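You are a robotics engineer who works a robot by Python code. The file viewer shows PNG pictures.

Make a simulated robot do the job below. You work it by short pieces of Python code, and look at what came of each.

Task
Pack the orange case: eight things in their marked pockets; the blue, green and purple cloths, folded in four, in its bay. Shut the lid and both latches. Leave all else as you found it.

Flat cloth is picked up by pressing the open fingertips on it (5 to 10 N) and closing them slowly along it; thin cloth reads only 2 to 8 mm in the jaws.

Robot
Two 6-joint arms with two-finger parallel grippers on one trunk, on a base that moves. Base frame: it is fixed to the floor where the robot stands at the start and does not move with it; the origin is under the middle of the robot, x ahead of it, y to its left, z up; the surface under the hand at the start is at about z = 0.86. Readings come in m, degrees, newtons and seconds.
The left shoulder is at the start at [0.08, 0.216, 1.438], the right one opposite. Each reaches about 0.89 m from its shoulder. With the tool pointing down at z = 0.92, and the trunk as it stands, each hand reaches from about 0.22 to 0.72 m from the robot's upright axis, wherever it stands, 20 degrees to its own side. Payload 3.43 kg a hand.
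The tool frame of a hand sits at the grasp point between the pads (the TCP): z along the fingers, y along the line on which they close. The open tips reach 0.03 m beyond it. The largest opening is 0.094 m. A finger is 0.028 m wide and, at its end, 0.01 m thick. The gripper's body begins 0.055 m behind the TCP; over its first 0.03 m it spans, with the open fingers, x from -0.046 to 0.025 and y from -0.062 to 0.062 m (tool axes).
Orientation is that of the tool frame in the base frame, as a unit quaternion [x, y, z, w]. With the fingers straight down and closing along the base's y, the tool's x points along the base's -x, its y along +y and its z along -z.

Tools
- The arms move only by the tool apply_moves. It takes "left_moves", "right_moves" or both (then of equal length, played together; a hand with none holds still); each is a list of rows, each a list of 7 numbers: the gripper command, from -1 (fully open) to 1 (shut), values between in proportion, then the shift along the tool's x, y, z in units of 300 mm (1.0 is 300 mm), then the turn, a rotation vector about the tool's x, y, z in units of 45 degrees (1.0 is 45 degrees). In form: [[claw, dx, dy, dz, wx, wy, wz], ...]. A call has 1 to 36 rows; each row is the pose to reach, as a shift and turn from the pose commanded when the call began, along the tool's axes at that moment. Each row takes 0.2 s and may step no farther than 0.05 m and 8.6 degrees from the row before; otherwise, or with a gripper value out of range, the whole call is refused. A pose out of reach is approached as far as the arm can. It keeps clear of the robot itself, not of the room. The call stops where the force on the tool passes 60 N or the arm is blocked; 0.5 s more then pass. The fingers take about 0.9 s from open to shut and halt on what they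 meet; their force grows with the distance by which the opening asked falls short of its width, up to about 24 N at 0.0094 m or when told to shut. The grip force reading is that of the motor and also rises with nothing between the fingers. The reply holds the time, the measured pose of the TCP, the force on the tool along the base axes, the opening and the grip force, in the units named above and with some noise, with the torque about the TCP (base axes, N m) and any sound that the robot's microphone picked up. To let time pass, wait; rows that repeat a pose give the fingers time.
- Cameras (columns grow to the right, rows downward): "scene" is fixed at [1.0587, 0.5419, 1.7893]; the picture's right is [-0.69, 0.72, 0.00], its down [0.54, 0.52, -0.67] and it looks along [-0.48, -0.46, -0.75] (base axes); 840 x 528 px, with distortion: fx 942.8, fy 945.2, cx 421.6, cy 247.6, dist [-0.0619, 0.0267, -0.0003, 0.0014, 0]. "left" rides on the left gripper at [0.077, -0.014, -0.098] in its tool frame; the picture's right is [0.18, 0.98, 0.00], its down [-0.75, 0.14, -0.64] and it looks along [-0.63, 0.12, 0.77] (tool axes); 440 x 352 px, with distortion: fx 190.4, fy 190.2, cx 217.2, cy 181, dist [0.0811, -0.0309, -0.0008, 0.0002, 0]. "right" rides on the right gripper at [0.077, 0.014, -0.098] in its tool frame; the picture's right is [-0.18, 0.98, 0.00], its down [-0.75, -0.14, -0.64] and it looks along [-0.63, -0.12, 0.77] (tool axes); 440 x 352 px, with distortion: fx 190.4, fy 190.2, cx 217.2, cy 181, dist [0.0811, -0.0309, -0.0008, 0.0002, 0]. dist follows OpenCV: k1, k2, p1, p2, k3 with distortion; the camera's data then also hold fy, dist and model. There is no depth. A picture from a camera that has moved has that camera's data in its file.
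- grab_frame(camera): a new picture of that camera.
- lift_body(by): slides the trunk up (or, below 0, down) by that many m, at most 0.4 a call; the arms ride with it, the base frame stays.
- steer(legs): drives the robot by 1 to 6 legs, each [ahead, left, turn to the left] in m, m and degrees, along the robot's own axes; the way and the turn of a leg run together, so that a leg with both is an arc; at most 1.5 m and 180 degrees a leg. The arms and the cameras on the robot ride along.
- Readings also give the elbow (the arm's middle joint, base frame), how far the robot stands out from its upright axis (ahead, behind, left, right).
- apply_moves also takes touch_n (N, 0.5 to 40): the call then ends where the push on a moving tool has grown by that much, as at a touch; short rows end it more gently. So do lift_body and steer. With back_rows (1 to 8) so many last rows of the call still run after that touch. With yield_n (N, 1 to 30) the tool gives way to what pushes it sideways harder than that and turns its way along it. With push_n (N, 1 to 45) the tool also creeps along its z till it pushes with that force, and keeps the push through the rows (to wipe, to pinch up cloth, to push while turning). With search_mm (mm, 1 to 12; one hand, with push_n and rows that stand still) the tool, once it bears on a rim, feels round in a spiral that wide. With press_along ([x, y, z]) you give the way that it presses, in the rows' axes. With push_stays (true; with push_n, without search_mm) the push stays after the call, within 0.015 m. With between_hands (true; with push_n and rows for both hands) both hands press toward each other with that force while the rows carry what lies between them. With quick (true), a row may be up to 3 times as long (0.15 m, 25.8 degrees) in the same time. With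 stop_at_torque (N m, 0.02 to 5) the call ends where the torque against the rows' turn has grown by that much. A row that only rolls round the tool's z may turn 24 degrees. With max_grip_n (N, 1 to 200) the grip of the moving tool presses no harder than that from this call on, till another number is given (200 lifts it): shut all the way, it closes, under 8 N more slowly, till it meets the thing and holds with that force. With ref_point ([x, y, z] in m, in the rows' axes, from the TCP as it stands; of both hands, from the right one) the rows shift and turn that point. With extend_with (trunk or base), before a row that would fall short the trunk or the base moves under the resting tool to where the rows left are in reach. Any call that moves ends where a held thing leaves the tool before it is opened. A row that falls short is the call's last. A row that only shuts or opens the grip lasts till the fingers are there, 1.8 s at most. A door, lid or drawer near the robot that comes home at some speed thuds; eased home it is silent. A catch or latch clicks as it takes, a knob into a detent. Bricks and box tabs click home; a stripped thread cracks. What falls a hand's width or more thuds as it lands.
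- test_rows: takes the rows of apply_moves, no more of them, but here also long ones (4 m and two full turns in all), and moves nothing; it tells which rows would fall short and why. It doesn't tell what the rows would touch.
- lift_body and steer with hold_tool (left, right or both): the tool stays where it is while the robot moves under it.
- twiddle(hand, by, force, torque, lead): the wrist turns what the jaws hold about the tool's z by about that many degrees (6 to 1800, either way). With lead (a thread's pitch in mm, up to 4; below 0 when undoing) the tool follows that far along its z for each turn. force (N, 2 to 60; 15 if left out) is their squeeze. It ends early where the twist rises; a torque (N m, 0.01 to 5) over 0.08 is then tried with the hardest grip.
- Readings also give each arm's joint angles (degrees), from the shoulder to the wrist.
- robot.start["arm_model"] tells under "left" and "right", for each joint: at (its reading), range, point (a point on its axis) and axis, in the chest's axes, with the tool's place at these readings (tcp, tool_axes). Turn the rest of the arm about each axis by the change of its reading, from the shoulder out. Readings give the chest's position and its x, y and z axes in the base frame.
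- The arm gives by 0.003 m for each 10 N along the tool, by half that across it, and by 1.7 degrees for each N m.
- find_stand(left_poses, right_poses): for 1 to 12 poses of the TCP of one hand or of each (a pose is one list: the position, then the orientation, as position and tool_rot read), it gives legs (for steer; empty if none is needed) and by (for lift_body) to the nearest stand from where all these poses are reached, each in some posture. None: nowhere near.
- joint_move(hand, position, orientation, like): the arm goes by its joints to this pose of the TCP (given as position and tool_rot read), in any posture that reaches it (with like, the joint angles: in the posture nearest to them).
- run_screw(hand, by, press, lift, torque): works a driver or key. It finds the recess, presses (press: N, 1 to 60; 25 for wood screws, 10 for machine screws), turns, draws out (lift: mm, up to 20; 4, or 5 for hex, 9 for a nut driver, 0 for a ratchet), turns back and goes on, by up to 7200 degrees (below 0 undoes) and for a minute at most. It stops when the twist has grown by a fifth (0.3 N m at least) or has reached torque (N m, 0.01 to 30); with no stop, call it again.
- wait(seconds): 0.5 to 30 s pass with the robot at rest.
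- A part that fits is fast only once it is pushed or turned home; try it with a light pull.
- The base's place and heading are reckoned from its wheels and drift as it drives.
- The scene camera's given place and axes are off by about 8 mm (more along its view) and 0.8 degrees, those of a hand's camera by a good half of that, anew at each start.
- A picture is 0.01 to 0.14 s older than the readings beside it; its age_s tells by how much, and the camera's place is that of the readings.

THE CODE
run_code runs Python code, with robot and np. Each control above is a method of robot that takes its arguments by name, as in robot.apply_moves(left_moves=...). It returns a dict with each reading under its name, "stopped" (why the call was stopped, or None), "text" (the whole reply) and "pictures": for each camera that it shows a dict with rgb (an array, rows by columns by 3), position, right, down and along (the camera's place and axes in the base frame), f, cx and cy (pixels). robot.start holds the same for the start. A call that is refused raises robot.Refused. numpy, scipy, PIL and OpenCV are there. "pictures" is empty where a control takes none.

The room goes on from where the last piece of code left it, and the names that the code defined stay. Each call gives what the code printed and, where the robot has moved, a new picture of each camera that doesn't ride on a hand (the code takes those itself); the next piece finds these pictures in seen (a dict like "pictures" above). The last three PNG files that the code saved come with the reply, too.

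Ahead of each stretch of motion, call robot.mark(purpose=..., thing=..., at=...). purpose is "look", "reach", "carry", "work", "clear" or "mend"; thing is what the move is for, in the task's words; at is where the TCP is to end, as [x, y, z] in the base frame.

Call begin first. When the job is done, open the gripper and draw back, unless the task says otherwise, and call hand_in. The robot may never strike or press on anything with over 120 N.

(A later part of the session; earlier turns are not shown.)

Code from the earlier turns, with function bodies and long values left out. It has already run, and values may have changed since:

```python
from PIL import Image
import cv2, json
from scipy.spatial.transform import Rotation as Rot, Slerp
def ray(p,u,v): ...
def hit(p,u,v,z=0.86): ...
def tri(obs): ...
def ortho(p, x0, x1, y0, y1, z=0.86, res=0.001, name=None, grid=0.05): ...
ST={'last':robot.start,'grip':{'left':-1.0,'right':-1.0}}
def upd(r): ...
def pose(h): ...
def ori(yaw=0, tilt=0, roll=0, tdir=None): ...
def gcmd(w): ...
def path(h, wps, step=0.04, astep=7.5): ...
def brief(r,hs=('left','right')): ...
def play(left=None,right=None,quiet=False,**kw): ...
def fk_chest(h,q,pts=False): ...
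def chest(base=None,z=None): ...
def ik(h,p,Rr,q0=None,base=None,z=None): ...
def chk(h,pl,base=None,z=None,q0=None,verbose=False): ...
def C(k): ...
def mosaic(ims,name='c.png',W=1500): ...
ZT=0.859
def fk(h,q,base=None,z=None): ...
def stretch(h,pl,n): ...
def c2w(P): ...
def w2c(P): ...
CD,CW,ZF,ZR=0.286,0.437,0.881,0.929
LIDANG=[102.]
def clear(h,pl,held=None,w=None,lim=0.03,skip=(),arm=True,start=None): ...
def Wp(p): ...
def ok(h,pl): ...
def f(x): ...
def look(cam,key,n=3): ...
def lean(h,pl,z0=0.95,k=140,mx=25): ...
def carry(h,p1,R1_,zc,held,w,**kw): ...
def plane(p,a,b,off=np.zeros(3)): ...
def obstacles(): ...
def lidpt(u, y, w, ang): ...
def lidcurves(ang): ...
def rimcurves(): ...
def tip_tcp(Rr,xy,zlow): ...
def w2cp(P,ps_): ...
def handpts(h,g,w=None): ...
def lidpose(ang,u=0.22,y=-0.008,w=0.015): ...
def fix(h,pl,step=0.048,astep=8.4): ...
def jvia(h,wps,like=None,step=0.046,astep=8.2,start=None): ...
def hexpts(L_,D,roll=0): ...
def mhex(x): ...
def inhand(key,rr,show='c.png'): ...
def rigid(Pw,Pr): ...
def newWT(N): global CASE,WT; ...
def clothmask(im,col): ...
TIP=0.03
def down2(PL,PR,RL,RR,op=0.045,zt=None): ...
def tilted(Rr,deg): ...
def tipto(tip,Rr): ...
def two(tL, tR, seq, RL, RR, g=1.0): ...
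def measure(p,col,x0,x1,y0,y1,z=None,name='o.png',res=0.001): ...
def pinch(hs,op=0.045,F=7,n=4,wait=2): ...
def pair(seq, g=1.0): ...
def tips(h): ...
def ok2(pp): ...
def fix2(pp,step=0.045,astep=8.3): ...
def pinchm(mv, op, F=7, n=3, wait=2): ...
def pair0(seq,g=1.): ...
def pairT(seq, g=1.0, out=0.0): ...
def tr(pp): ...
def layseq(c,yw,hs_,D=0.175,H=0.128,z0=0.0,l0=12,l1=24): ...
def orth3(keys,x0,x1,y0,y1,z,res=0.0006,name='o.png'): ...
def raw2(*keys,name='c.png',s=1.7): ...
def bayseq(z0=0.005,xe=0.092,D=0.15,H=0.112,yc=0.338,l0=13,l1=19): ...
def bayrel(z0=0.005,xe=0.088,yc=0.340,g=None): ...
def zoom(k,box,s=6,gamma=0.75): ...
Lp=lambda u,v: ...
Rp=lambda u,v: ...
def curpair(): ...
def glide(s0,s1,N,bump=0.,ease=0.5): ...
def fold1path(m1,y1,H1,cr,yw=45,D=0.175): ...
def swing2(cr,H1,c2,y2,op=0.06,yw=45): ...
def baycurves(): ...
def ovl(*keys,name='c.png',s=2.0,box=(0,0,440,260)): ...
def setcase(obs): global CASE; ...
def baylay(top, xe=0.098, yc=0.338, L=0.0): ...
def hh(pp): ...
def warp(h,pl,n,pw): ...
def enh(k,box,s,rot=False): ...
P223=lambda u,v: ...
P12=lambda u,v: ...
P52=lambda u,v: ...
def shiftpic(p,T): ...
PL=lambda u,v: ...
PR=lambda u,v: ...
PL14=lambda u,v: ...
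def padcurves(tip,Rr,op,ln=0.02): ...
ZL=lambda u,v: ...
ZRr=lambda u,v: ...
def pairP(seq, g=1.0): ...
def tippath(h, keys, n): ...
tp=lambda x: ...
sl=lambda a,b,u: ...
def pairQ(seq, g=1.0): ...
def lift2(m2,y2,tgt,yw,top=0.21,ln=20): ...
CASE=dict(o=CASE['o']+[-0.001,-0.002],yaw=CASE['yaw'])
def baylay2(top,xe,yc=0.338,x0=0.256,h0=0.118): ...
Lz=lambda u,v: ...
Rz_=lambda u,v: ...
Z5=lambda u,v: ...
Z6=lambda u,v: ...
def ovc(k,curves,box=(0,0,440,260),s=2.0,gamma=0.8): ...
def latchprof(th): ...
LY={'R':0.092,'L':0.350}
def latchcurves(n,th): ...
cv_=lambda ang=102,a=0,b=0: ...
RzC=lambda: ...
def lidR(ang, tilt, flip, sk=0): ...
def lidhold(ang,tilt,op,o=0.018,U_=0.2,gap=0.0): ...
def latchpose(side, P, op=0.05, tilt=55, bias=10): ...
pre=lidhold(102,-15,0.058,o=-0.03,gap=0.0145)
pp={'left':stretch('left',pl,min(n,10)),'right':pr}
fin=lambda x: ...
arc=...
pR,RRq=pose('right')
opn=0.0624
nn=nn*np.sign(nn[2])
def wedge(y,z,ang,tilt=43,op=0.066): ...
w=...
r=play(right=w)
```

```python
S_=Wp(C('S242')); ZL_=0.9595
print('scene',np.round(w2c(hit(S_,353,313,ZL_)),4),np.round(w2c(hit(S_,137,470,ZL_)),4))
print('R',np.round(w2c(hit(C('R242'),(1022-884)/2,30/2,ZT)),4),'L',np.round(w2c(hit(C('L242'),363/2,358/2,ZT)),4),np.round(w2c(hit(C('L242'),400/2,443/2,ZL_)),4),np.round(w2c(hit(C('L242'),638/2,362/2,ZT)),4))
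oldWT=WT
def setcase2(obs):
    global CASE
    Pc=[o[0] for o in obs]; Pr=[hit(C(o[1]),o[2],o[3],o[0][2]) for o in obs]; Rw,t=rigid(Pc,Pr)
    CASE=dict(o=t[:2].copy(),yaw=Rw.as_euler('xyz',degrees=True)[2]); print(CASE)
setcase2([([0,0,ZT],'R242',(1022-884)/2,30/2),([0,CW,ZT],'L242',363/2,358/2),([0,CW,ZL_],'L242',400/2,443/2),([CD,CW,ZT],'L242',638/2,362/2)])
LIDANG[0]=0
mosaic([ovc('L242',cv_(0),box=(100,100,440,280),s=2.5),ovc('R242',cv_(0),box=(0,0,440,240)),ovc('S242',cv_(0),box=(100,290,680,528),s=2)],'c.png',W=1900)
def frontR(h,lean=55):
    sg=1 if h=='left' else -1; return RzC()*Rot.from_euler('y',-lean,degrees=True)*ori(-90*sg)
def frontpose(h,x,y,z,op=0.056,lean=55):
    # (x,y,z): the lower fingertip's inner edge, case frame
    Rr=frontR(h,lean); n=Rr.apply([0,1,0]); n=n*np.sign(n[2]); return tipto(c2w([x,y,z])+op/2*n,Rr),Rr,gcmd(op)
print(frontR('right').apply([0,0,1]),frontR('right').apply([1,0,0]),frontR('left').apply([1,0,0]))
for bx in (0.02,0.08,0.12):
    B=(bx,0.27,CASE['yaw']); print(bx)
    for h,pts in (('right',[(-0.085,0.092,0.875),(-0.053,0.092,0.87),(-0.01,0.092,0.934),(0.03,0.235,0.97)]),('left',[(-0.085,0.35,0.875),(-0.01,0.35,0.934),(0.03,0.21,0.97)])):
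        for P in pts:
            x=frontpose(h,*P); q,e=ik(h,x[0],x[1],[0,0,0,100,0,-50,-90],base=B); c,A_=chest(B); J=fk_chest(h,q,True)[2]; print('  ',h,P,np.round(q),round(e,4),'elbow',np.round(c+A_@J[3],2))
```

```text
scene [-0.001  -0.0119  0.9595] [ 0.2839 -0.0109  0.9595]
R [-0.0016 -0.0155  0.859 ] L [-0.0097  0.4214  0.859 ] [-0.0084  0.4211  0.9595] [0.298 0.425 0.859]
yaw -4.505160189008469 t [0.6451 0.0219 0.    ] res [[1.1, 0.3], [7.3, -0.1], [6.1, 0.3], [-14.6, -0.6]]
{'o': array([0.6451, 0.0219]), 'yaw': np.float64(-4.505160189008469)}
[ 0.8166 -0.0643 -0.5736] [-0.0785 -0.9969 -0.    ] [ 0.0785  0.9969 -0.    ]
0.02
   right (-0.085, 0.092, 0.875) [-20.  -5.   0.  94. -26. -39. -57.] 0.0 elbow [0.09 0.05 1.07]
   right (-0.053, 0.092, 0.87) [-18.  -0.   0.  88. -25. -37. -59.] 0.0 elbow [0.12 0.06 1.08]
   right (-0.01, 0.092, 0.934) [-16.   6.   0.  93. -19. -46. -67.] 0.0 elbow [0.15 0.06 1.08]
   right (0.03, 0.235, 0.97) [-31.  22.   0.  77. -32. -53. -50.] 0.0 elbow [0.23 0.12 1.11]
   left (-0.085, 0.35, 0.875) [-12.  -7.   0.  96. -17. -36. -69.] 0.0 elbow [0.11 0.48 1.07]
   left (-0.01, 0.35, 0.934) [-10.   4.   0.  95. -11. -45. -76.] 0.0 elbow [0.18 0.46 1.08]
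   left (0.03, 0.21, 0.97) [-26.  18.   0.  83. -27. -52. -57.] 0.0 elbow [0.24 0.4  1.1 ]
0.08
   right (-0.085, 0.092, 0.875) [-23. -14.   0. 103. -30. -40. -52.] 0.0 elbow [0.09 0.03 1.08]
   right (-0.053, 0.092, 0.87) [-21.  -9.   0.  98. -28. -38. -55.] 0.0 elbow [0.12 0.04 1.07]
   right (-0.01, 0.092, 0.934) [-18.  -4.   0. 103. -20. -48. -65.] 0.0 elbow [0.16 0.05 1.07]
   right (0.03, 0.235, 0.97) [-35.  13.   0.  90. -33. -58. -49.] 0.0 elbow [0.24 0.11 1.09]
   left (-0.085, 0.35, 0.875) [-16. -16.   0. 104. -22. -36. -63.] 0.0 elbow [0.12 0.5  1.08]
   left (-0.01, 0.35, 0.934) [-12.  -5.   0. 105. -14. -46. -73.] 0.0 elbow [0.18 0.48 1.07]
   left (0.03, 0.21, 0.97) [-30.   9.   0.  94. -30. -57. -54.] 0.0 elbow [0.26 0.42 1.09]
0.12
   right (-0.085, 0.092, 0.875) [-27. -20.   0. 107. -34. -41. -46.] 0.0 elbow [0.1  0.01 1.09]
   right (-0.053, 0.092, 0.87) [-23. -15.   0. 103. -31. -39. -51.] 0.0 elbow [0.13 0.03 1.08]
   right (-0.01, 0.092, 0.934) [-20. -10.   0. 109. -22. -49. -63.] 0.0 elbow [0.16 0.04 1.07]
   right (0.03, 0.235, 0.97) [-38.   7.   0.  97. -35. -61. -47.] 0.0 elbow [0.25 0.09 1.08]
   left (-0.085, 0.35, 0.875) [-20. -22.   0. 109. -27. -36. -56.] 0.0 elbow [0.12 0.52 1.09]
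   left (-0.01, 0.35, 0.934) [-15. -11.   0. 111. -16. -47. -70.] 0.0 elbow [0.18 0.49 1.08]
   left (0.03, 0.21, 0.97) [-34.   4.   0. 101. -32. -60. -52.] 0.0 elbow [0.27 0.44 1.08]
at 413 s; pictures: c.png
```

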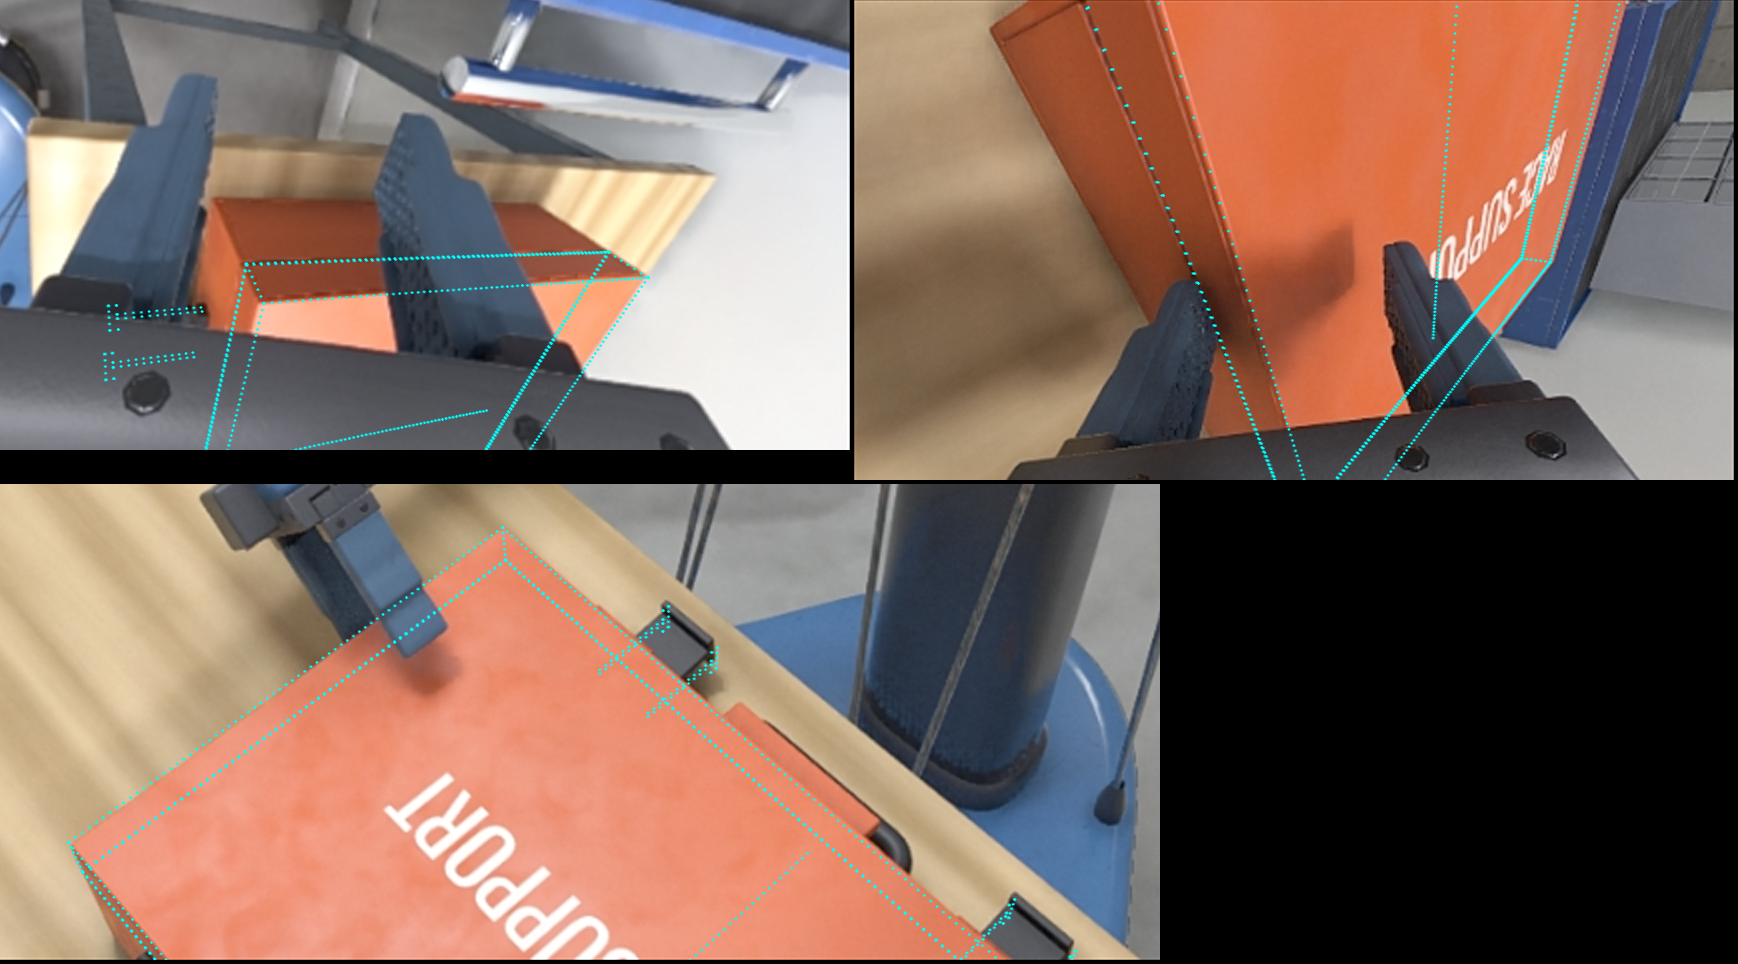

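```python
WT=oldWT
dv=np.array([-0.18,0.165,0]); sh=lambda x:(x[0]-dv,x[1],x[2])
ER=sh(frontpose('right',0.025,0.232,0.992)); EL=sh(frontpose('left',-0.095,0.35,0.992))
up=(pose('right')[0]+RzC().apply([0.005,-0.008,0.035]),pose('right')[1],gcmd(0.06))
pr=jvia('right',[up,ER],like=[None,[-38,7,0,97,-35,-61,-47]]); pl=jvia('left',[EL],like=[[-20,-15,0,120,-20,-55,-60]])
n=max(len(pl),len(pr)); pp={'left':stretch('left',pl,n),'right':stretch('right',pr,n)}; print(n,ok2(pp)); hh(pp)
for h in pp: chk(h,pp[h]); clear(h,pp[h])
ortho(C('L240'),-0.3,1.0,0.0,1.3,z=0.0,res=0.002,name='o.png',grid=0.1);
```

```text
17 True
hand-hand mm [433 416 399 383 362 340 315 286 257 227 199 172 145 119  92  63  37]
left rows 17 max err 0.0000 at 13 qmin [ -21.  -22.    0.  129.  -18.  -98. -129.] qmax [ 43.  -7.   0. 130.   5. -55. -69.]
clearance mm: fing-lid 5@8 | rows 17
right rows 17 max err 0.0000 at 1 qmin [ -37.    1.    0.  103.  -35. -103.  -49.] qmax [  3.   6.   0. 110.  49. -66.  16.]
clearance mm: fing-lid -18@9, fing-rightw 18@0 | rows 17
at 413 s; pictures: scene, o.png
```

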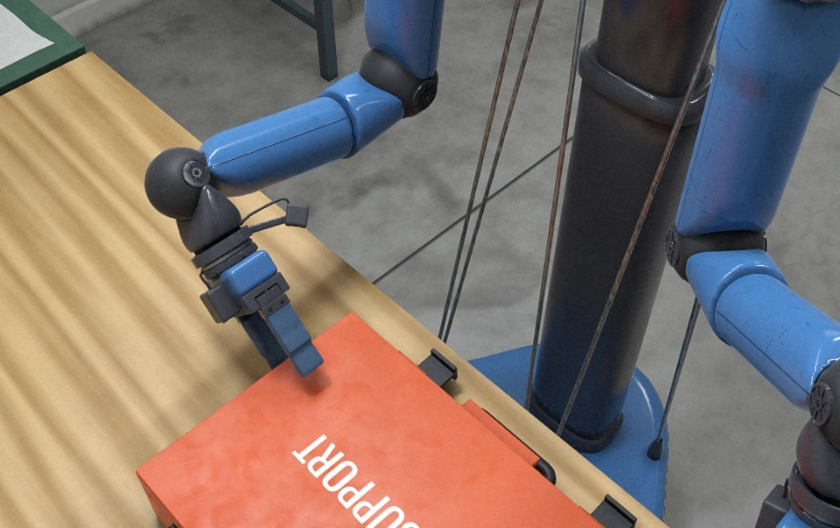

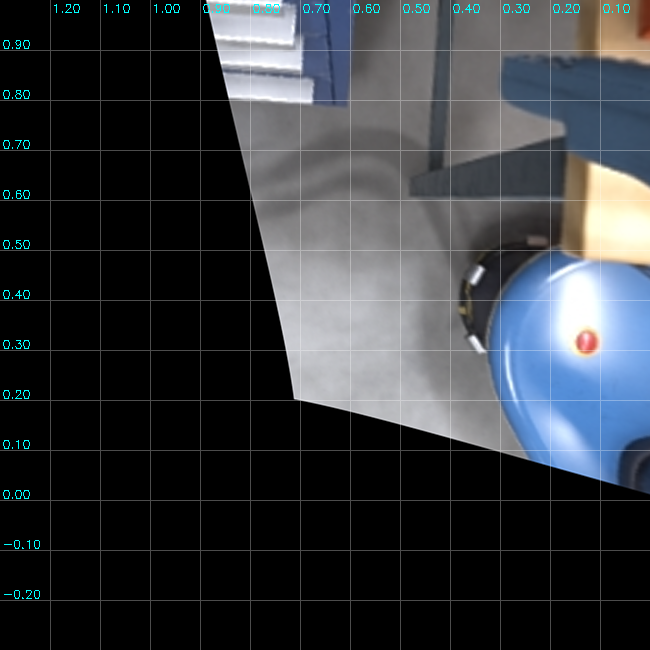

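```python
def midvia(h,E,like,u,tip):
    q0=np.array(ST['last'][h+'_joint angles']); q1=ik(h,E[0],E[1],like)[0]; qq=q0+(q1-q0)*u; B_=fk(h,qq)[1]; return (tipto(tip,B_),B_,None),qq,q1
v1,qa,qb=midvia('right',ER,[-38,7,0,97,-35,-61,-47],0.08,c2w([0.095,-0.006,1.0])); v2,qc,_=midvia('right',ER,[-38,7,0,97,-35,-61,-47],0.55,c2w([0.15,0.02,1.01]))
pr=jvia('right',[v1,v2,ER],like=[qa,qc,qb])
v3,qd,qe=midvia('left',EL,[-20,-15,0,120,-20,-55,-60],0.5,[0.735,0.39,1.005]); pl=jvia('left',[v3,EL],like=[qd,qe])
n=max(len(pl),len(pr)); pp={'left':stretch('left',pl,n),'right':stretch('right',pr,n)}; print(n,ok2(pp)); hh(pp)
for h in pp: chk(h,pp[h]); clear(h,pp[h])
```

```text
16 True
hand-hand mm [436 422 399 373 343 314 288 258 230 203 175 149 123  96  69  37]
left rows 16 max err 0.0000 at 9 qmin [ -21.  -22.    0.  130.  -18.  -99. -129.] qmax [ 43.  -8.   0. 136.   5. -55. -69.]
clearance mm: fing-lid 13@5 | rows 16
right rows 16 max err 0.0000 at 1 qmin [ -37.   -0.    0.  103.  -35. -105.  -49.] qmax [  3.   6.   0. 120.  45. -66.  11.]
clearance mm: fing-lid 10@0, fing-rightw 21@0 | rows 16
at 413 s; pictures: scene
```

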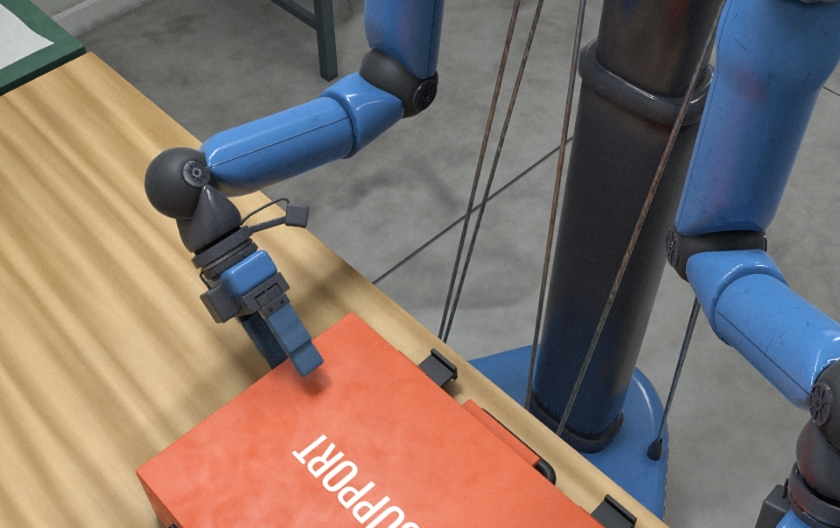

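```python
robot.mark(purpose='reach',thing='left latch',at=[float(x) for x in EL[0]+dv])
r=play(**pp)
if not r['stopped']:
    h_=np.radians(ST['last']['robot x, y, heading'][2]); d=Rot.from_euler('z',-h_).apply(dv)
    r=upd(robot.steer(legs=[[float(d[0]),float(d[1]),0]])); brief(r); print(r['robot x, y, heading'],r['chest position'])
a=look('left','L243',4); b=look('right','R243',4); s=look('scene','S243',4)
mosaic([ovc('L243',cv_(0),box=(0,0,440,280)),ovc('R243',cv_(0),box=(0,0,440,280))],'c.png',W=1900)
```

```text
t=416.9 stopped=None
 left p=[0.7495, 0.216, 1.0318] q=[0.65, 0.604, 0.312, 0.338] F=[-1.0, -1.5, -1.1] open=0.0562 gf=0.1 j=[-21.3, -22.0, 0.0, 129.7, -18.1, -55.7, -68.5]
 right p=[0.8588, 0.0903, 1.0316] q=[-0.605, 0.649, -0.341, 0.311] F=[-1.8, -1.8, -1.1] open=0.0562 gf=0.1 j=[-36.8, 5.9, 0.0, 102.9, -35.2, -65.9, -48.8]
  >left joints allow a turn about the tool's z of: [100.0, -170.0]
  >right joints allow a turn about the tool's z of: [220.0, -120.0]
t=418.9 stopped=None
 left p=[0.5623, 0.3858, 1.0327] q=[0.651, 0.603, 0.312, 0.34] F=[-1.1, -1.1, -1.4] open=0.0562 gf=0.0 j=[-21.2, -22.1, 0.0, 129.8, -18.0, -55.6, -68.7]
 right p=[0.6718, 0.2593, 1.0333] q=[-0.604, 0.649, -0.343, 0.311] F=[-2.5, -2.8, -2.8] open=0.0562 gf=0.0 j=[-36.8, 6.0, 0.0, 103.0, -35.3, -66.0, -48.8]
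[0.1155, 0.2642, -1.5] [0.1137, 0.2682, 1.4384]
at 419 s; pictures: scene, c.png
```

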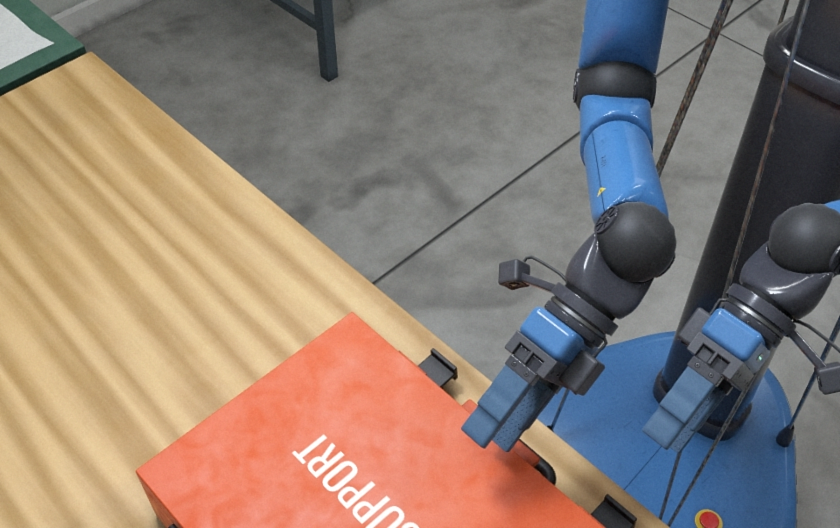

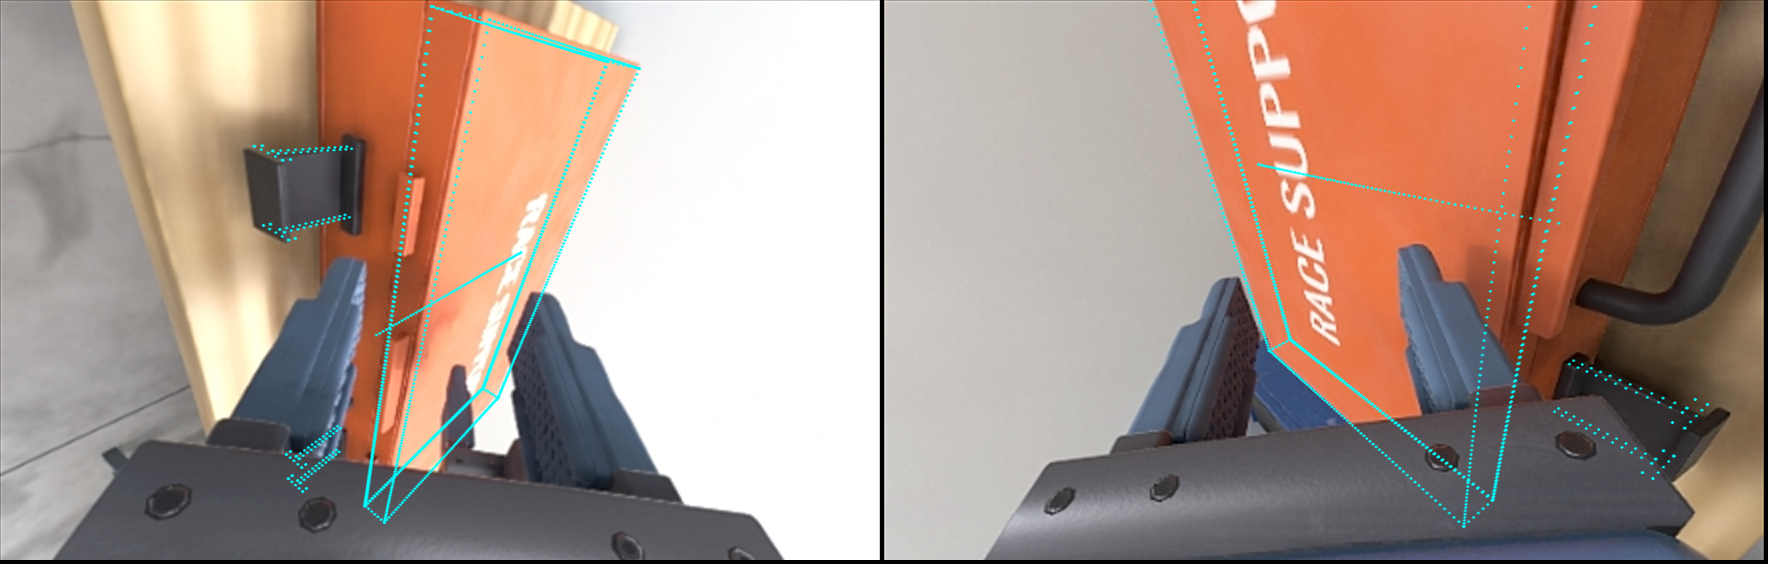

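```python
def zgrid(k,box,s,gamma):
    im=zoom(k,box,s,gamma).copy(); o=im.copy()
    for u in range((box[0]+9)//10*10,box[2],10): x=int((u-box[0]+.5)*s); cv2.line(o,(x,0),(x,o.shape[0]),(0,255,255),1); cv2.putText(im,str(u),(x+2,11),0,0.4,(0,255,255),1); cv2.putText(o,str(u),(x+2,11),0,0.4,(0,255,255),1)
    for v in range((box[1]+9)//10*10,box[3],10): y=int((v-box[1]+.5)*s); cv2.line(o,(0,y),(o.shape[1],y),(0,255,255),1); cv2.putText(im,str(v),(2,y-2),0,0.4,(0,255,255),1); cv2.putText(o,str(v),(2,y-2),0,0.4,(0,255,255),1)
    return cv2.addWeighted(o,0.25,im,0.75,0)
mosaic([zgrid('L243',(112,55,228,135),9,0.6),zgrid('R243',(330,160,430,250),8,0.45)],'c.png',W=1950)
```

```text
at 419 s; pictures: c.png
```

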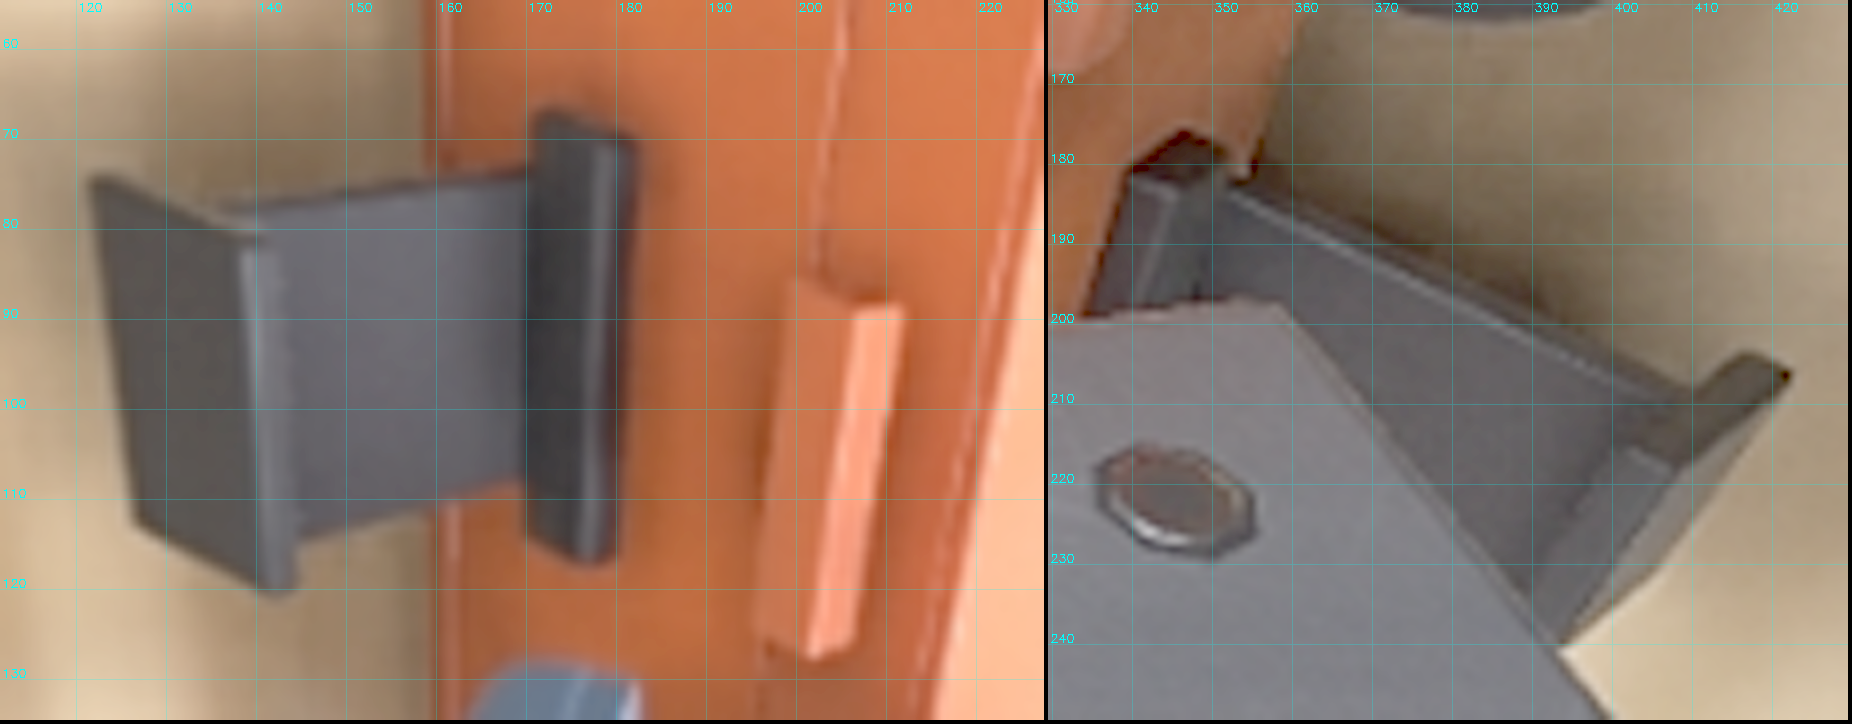

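```python
Lq=C('L243'); Rq=C('R243'); out={}
for n,l,r_ in (('lip bottom outer R',(126,113),(422.5,206.5)),('hook top outer R',(140.3,120.8),(408.3,217.8)),('block top front R',(175.8,117.3),(345,184)),('block bottom front R',(169.5,114),(351.8,178.7))):
    X,e=tri([(Lq,*l),(Rq,*r_)]); out[n]=w2c(X); print(n,np.round(out[n],4),np.round(e,4))
print('lip bottom L',np.round(w2c(hit(Lq,121.2,74.2,out['lip bottom outer R'][2])),4),'hook top L',np.round(w2c(hit(Lq,138.3,82,out['hook top outer R'][2])),4))
print('wall foot',np.round([w2c(hit(Lq,u,v,ZT)) for u,v in ((158.5,60),(158.7,125))],4),np.round(w2c(hit(Rq,358,168,ZT)),4))
def onwall(p,u,v,xw):
    o=w2c(p['position']); d=RzC().inv().apply(ray(p,u,v)); return o+d*(xw-o[0])/d[0]
xw=float(w2c(hit(Lq,158.6,90,ZT))[0])
print('seam',np.round(onwall(Lq,203.5,72,xw),4),'catch top at wall',np.round(onwall(Lq,212,88.7,xw),4),np.round(onwall(Lq,206.5,126,xw),4),'catch front top/bottom',np.round(onwall(Lq,206.5,88.8,xw-.006),4),np.round(onwall(Lq,199.3,85.5,xw-.006),4),'lid top',np.round(onwall(Lq,224,80,xw),4))
```

```text
lip bottom outer R [-0.0685  0.3304  0.8774] [0.0007 0.0007]
hook top outer R [-0.0667  0.33    0.8989] [0.0005 0.0005]
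block top front R [-0.013   0.323   0.8991] [0.0001 0.0001]
block bottom front R [-0.013   0.3228  0.8874] [0.0003 0.0003]
lip bottom L [-0.0674  0.3689  0.8774] hook top L [-0.0648  0.3684  0.8989]
wall foot [[-0.0043  0.3763  0.859 ]
 [-0.0062  0.2937  0.859 ]] [-0.0057  0.3281  0.859 ]
seam [-0.0051  0.3829  0.9291] catch top at wall [-0.0051  0.3708  0.9433] [-0.0051  0.3279  0.9437] catch front top/bottom [-0.0111  0.3704  0.9403] [-0.0111  0.3706  0.9302] lid top [-0.0051  0.3831  0.9563]
at 419 s; pictures: none, as the robot has not moved
```

```python
CASE=dict(o=c2w([-0.0052,0,0])[:2],yaw=CASE['yaw']); HX,HZ=-0.0065,0.892; LY['L']=0.3495; ZL_=0.958
def holdpose(h,x,y,dz): Rr=frontR(h); return tipto(c2w([x,y,ZL_+0.0086+dz]),Rr),Rr,1.0
pr=path('right',[holdpose('right',0.036,0.232,0.004)+(6,)])
pl=[frontpose('left',x,LY['L'],z) for x,z in ((-0.099,0.978),(-0.098,0.952),(-0.096,0.924),(-0.092,0.898),(-0.085,0.880),(-0.076,0.8725))]
pp={'left':pl,'right':pr}; assert ok2(pp); hh(pp); clear('left',pl)
robot.mark(purpose='reach',thing='left latch',at=[float(x) for x in pl[-1][0]])
r=play(**pp)
robot.mark(purpose='work',thing='lid',at=[float(x) for x in pr[-1][0]])
dn=pose('right')[1].inv().apply([0,0,-1.0])
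r=upd(robot.apply_moves(right_moves=[[1,0,0,0,0,0,0]]*5,push_n=15,press_along=[float(x) for x in dn],push_stays=True)); brief(r)
a=look('left','L244',4); b=look('right','R244',3)
mosaic([ovc('L244',cv_(0),box=(60,0,380,230),s=3),ovc('R244',cv_(0),box=(0,0,440,280))],'c.png',W=1900)
```

```text
hand-hand mm [37 41 49 57 59 58]
clearance mm: fing-table 5@5, fing-latches 18@5, fing-lid 30@5 | rows 6
t=420.6 stopped=None
 left p=[0.5847, 0.3762, 0.9123] q=[0.651, 0.604, 0.312, 0.339] F=[-1.9, -2.2, -2.7] open=0.0562 gf=0.1 j=[-21.1, -18.8, 0.0, 105.9, -25.4, -36.4, -58.2]
 right p=[0.6718, 0.2522, 0.9873] q=[-0.602, 0.651, -0.34, 0.314] F=[-2.7, -0.7, -3.0] open=0.0 gf=16.6 j=[-36.2, 4.0, 0.0, 97.1, -37.1, -59.1, -43.7]
  >left joints allow a turn about the tool's z of: [110.0, -230.0]
  >right joints allow a turn about the tool's z of: [210.0, -120.0]
t=421.8 stopped=None
 left p=[0.5833, 0.3756, 0.9131] q=[0.651, 0.603, 0.313, 0.339] F=[-2.3, -1.9, -2.1] open=0.0562 gf=0.1 j=[-21.2, -18.8, 0.0, 105.9, -25.4, -36.4, -58.1]
 right p=[0.672, 0.2517, 0.983] q=[-0.596, 0.648, -0.346, 0.323] F=[-2.0, -2.4, 14.2] open=0.0 gf=16.7 j=[-36.3, 3.8, 0.0, 95.7, -38.9, -56.9, -41.7]
  >right joints allow a turn about the tool's z of: [210.0, -130.0]
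at 422 s; pictures: scene, c.png
```

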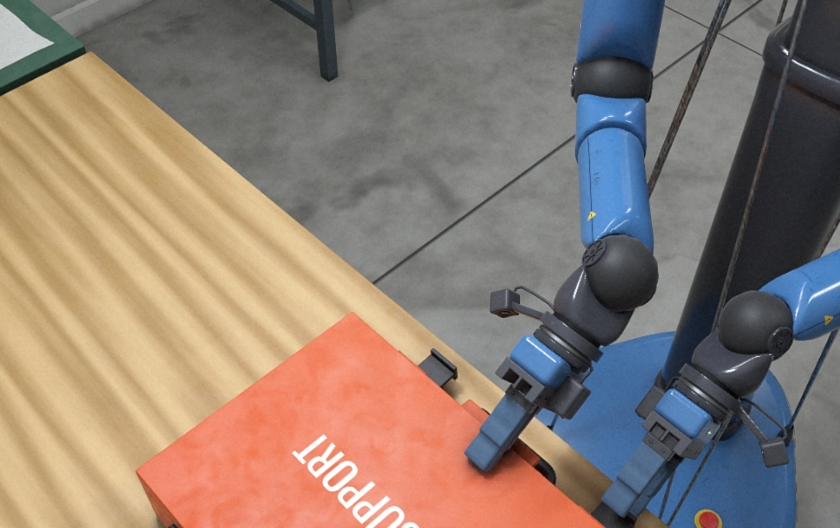

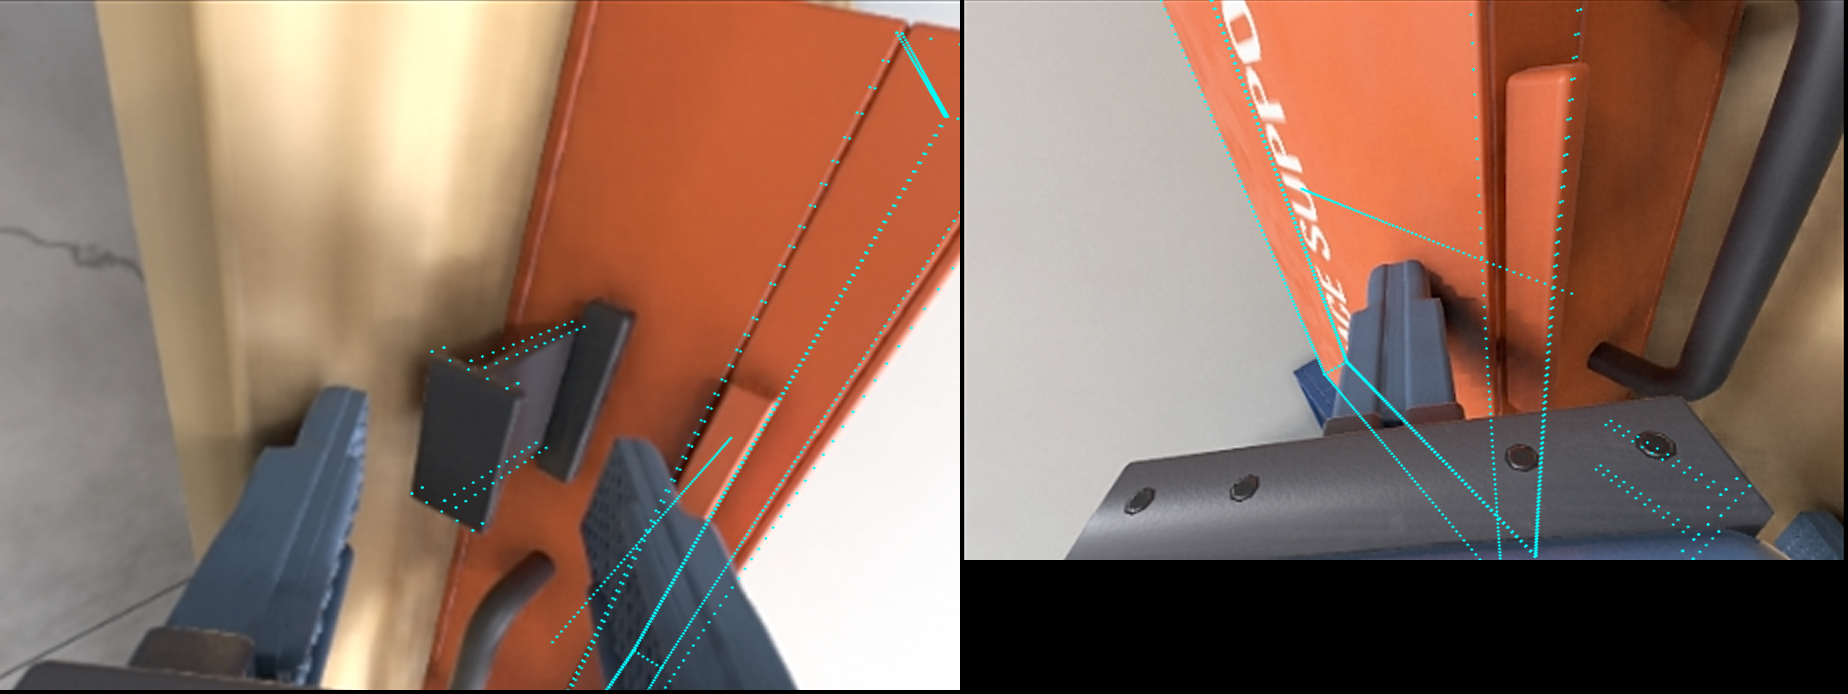

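```python
TP=[(-0.064,0.871),(-0.0545,0.8715),(-0.053,0.885),(-0.0508,0.8994),(-0.045,0.913),(-0.0355,0.925),(-0.027,0.9315)]
pl=[frontpose('left',x,LY['L'],z) for x,z in TP]; assert ok('left',pl) in (True,None)
robot.mark(purpose='work',thing='left latch',at=[float(x) for x in pl[-1][0]])
r=play(left=pl); brief(r); print(r.get('heard'))
a=look('left','L245',4)
mosaic([ovc('L245',cv_(0,0,70),box=(60,0,380,230),s=3),zoom('L245',(60,0,380,230),3,0.6)],'c.png',W=1950)
```

```text
t=424.4 stopped=None
 left p=[0.6319, 0.3737, 0.971] q=[0.65, 0.601, 0.317, 0.34] F=[-2.5, -0.5, -2.2] open=0.0562 gf=0.1 j=[-17.9, -12.2, 0.0, 110.7, -17.5, -45.5, -69.1]
  >left joints allow a turn about the tool's z of: [100.0, -150.0]
t=424.4 stopped=None
 left p=[0.6319, 0.3737, 0.971] q=[0.65, 0.601, 0.317, 0.34] F=[-2.5, -0.5, -2.2] open=0.0562 gf=0.1 j=[-17.9, -12.2, 0.0, 110.7, -17.5, -45.5, -69.1]
 right p=[0.6719, 0.2518, 0.9828] q=[-0.597, 0.648, -0.347, 0.323] F=[-3.0, -3.9, 15.4] open=0.0 gf=16.5 j=[-36.3, 3.9, 0.0, 95.6, -39.0, -56.9, -41.6]
  >left joints allow a turn about the tool's z of: [100.0, -150.0]
None
at 424 s; pictures: scene, c.png
```

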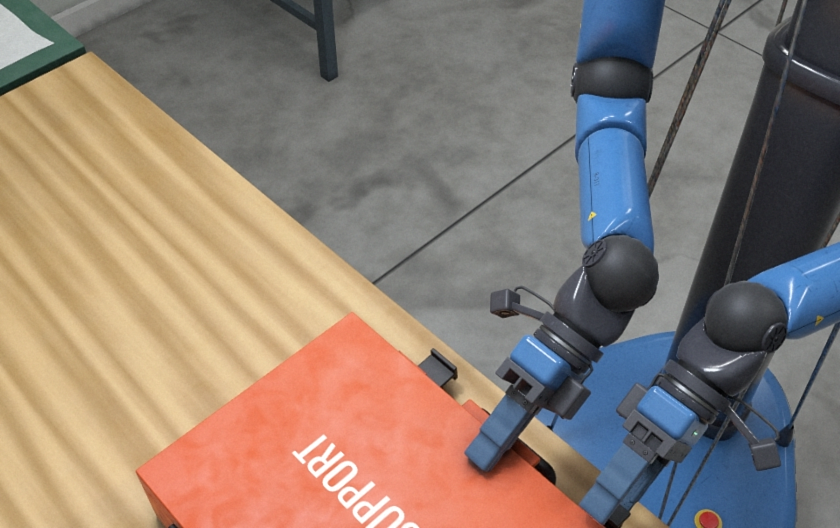

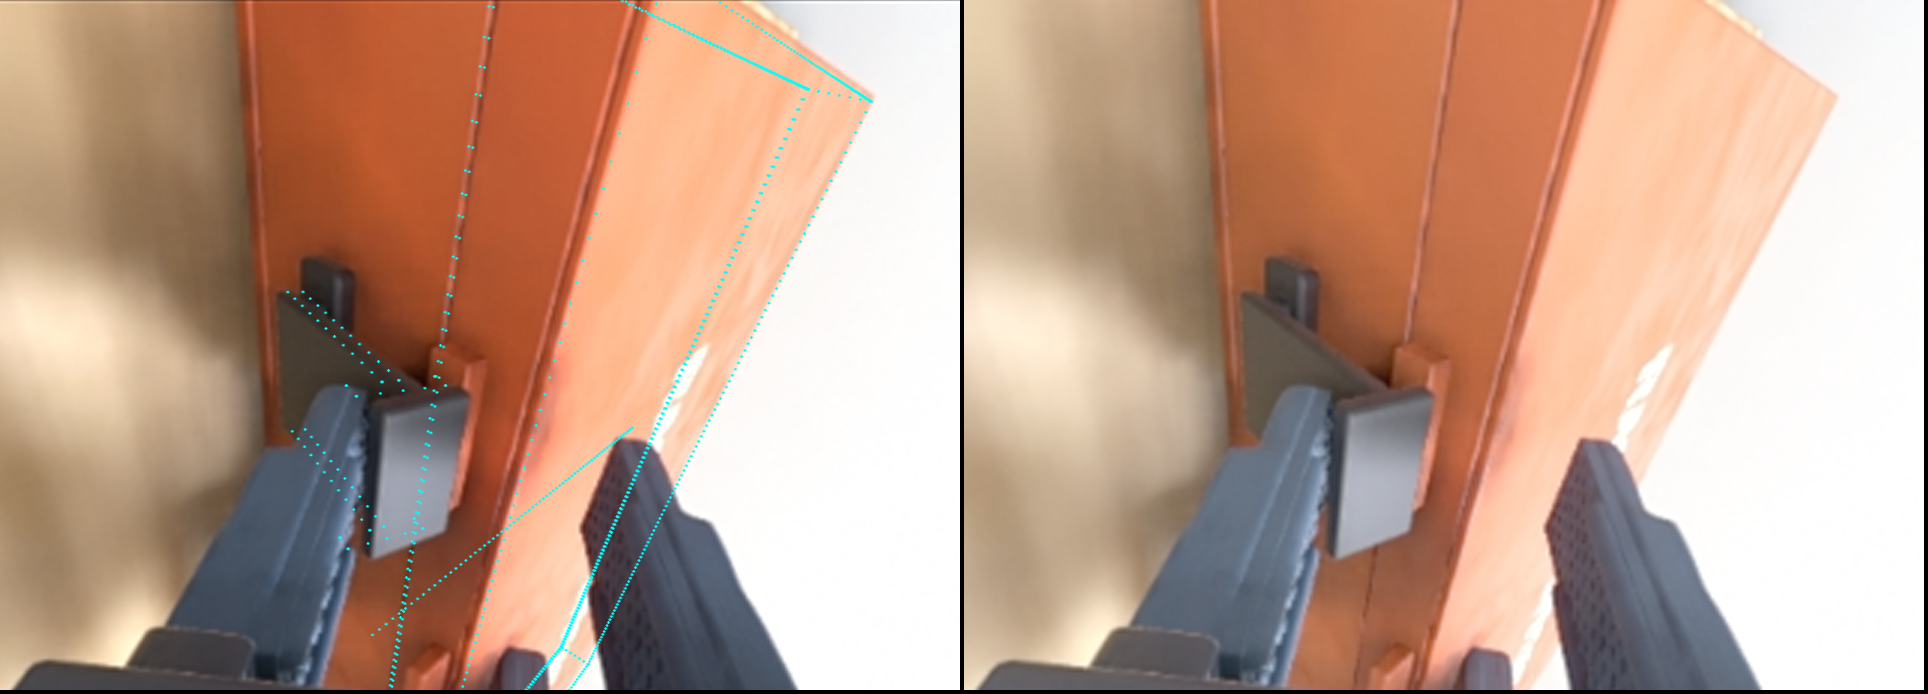

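```python
pl=[frontpose('left',x,LY['L'],z) for x,z in ((-0.023,0.9335),(-0.0195,0.9348),(-0.0165,0.9355),(-0.014,0.9355),(-0.012,0.9355),(-0.010,0.9355))]
robot.mark(purpose='work',thing='left latch',at=[float(x) for x in pl[-1][0]])
r=play(left=pl,touch_n=20,quiet=True); brief(r); print(r.get('heard'))
def lowtip(h):
    p,Rr=pose(h); n=Rr.apply([0,1,0]); n=n*np.sign(n[2]); return w2c(p+Rr.apply([0,0,TIP])-ST['last'][h+'_opening']/2*n)
a=look('left','L246',4); print(lowtip('left'))
mosaic([ovc('L246',cv_(0,0,90),box=(60,0,380,230),s=3),zoom('L246',(60,0,380,230),3,0.6)],'c.png',W=1950)
```

```text
t=426.1 stopped=None
 left p=[0.6432, 0.3741, 0.9744] q=[0.656, 0.604, 0.307, 0.333] F=[-13.4, -0.4, -2.5] open=0.0577 gf=3.3 j=[-16.6, -9.8, 0.0, 109.9, -14.5, -48.1, -72.2]
 right p=[0.6719, 0.2518, 0.9829] q=[-0.596, 0.647, -0.348, 0.323] F=[0.0, -3.9, 13.7] open=0.0 gf=17.2 j=[-36.2, 4.0, 0.0, 95.3, -39.1, -56.7, -41.6]
  >left joints allow a turn about the tool's z of: [100.0, -150.0]
  >heard: click
click
[-0.0168  0.351   0.9332]
at 426 s; pictures: scene, c.png
```

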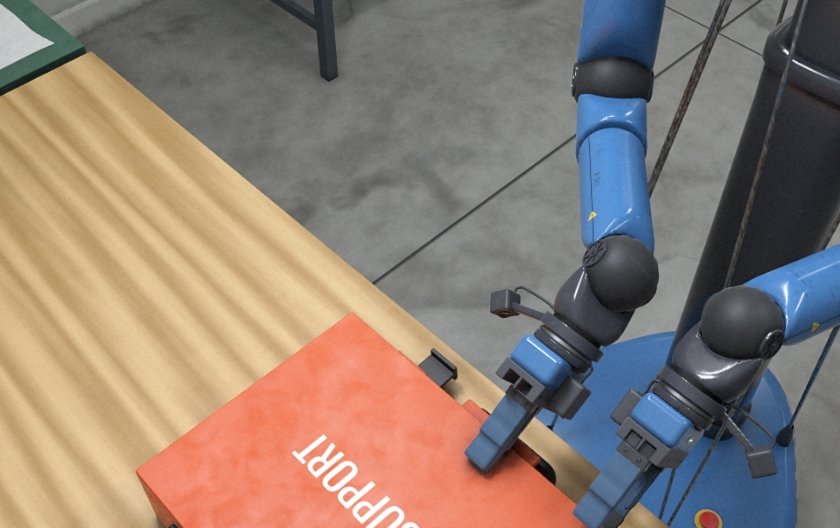

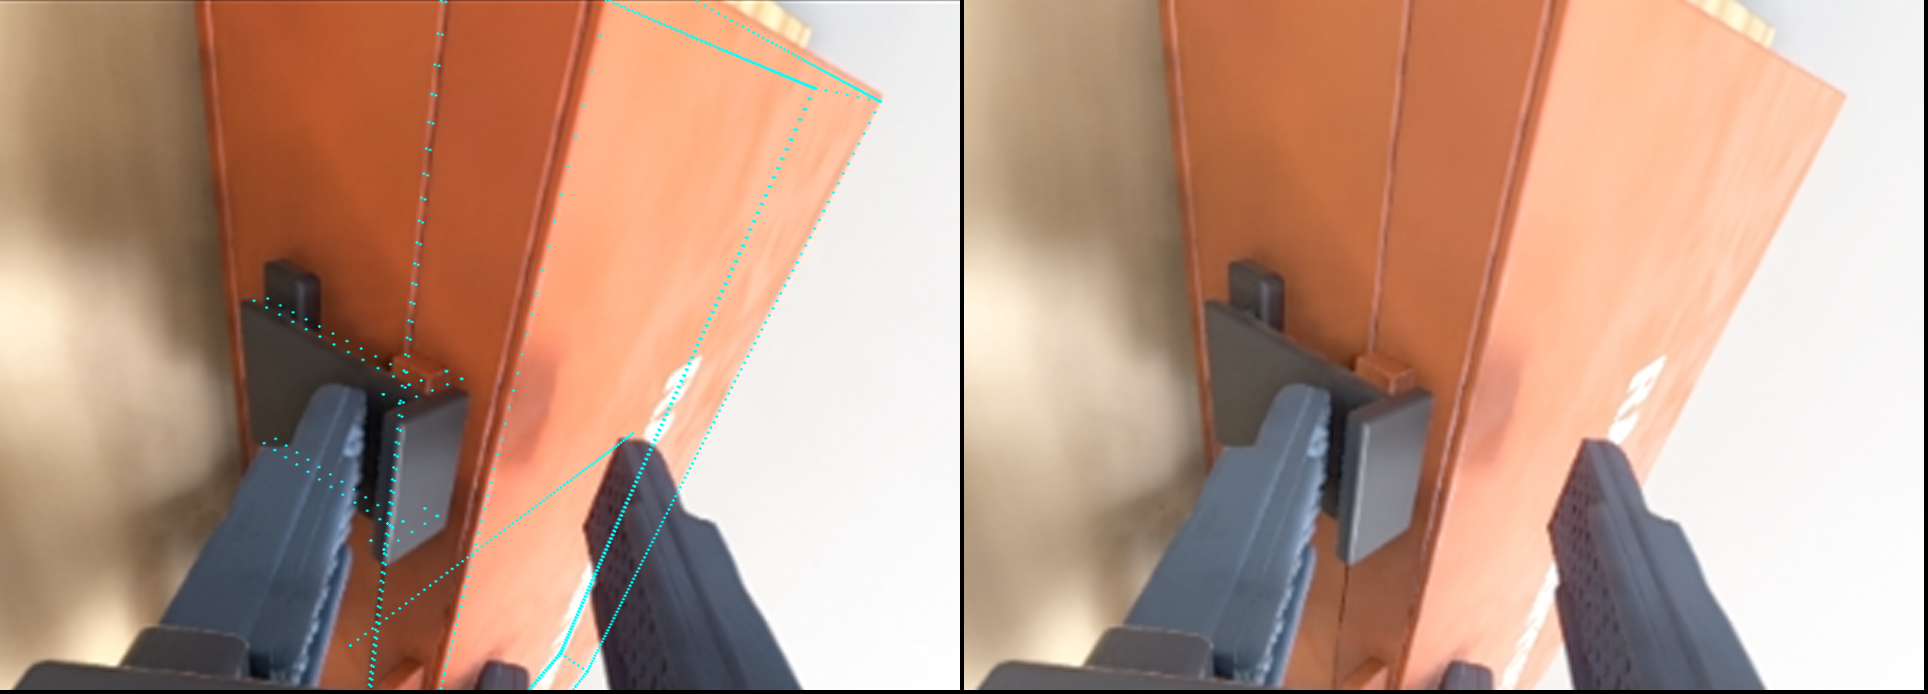

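```python
def ony(p,u,v,yy):
    o=w2c(p['position']); d=RzC().inv().apply(ray(p,u,v)); return o+d*(yy-o[1])/d[1]
Image.fromarray(zgrid('L246',(130,80,230,200),8,0.5)).save('c.png')
for k,pts in (('L246',[(141.5,100.5),(187.5,137),(215.5,131)]),('L245',[(153,97.5),(183,135),(215.5,130.5)])): print(k,np.round([ony(C(k),u,v,0.369) for u,v in pts],4))
```

```text
L246 [[-0.0154  0.369   0.8909]
 [-0.0263  0.369   0.9468]
 [-0.0046  0.369   0.9516]]
L245 [[-0.0146  0.369   0.8884]
 [-0.0393  0.369   0.9419]
 [-0.0171  0.369   0.9497]]
at 426 s; pictures: c.png
```

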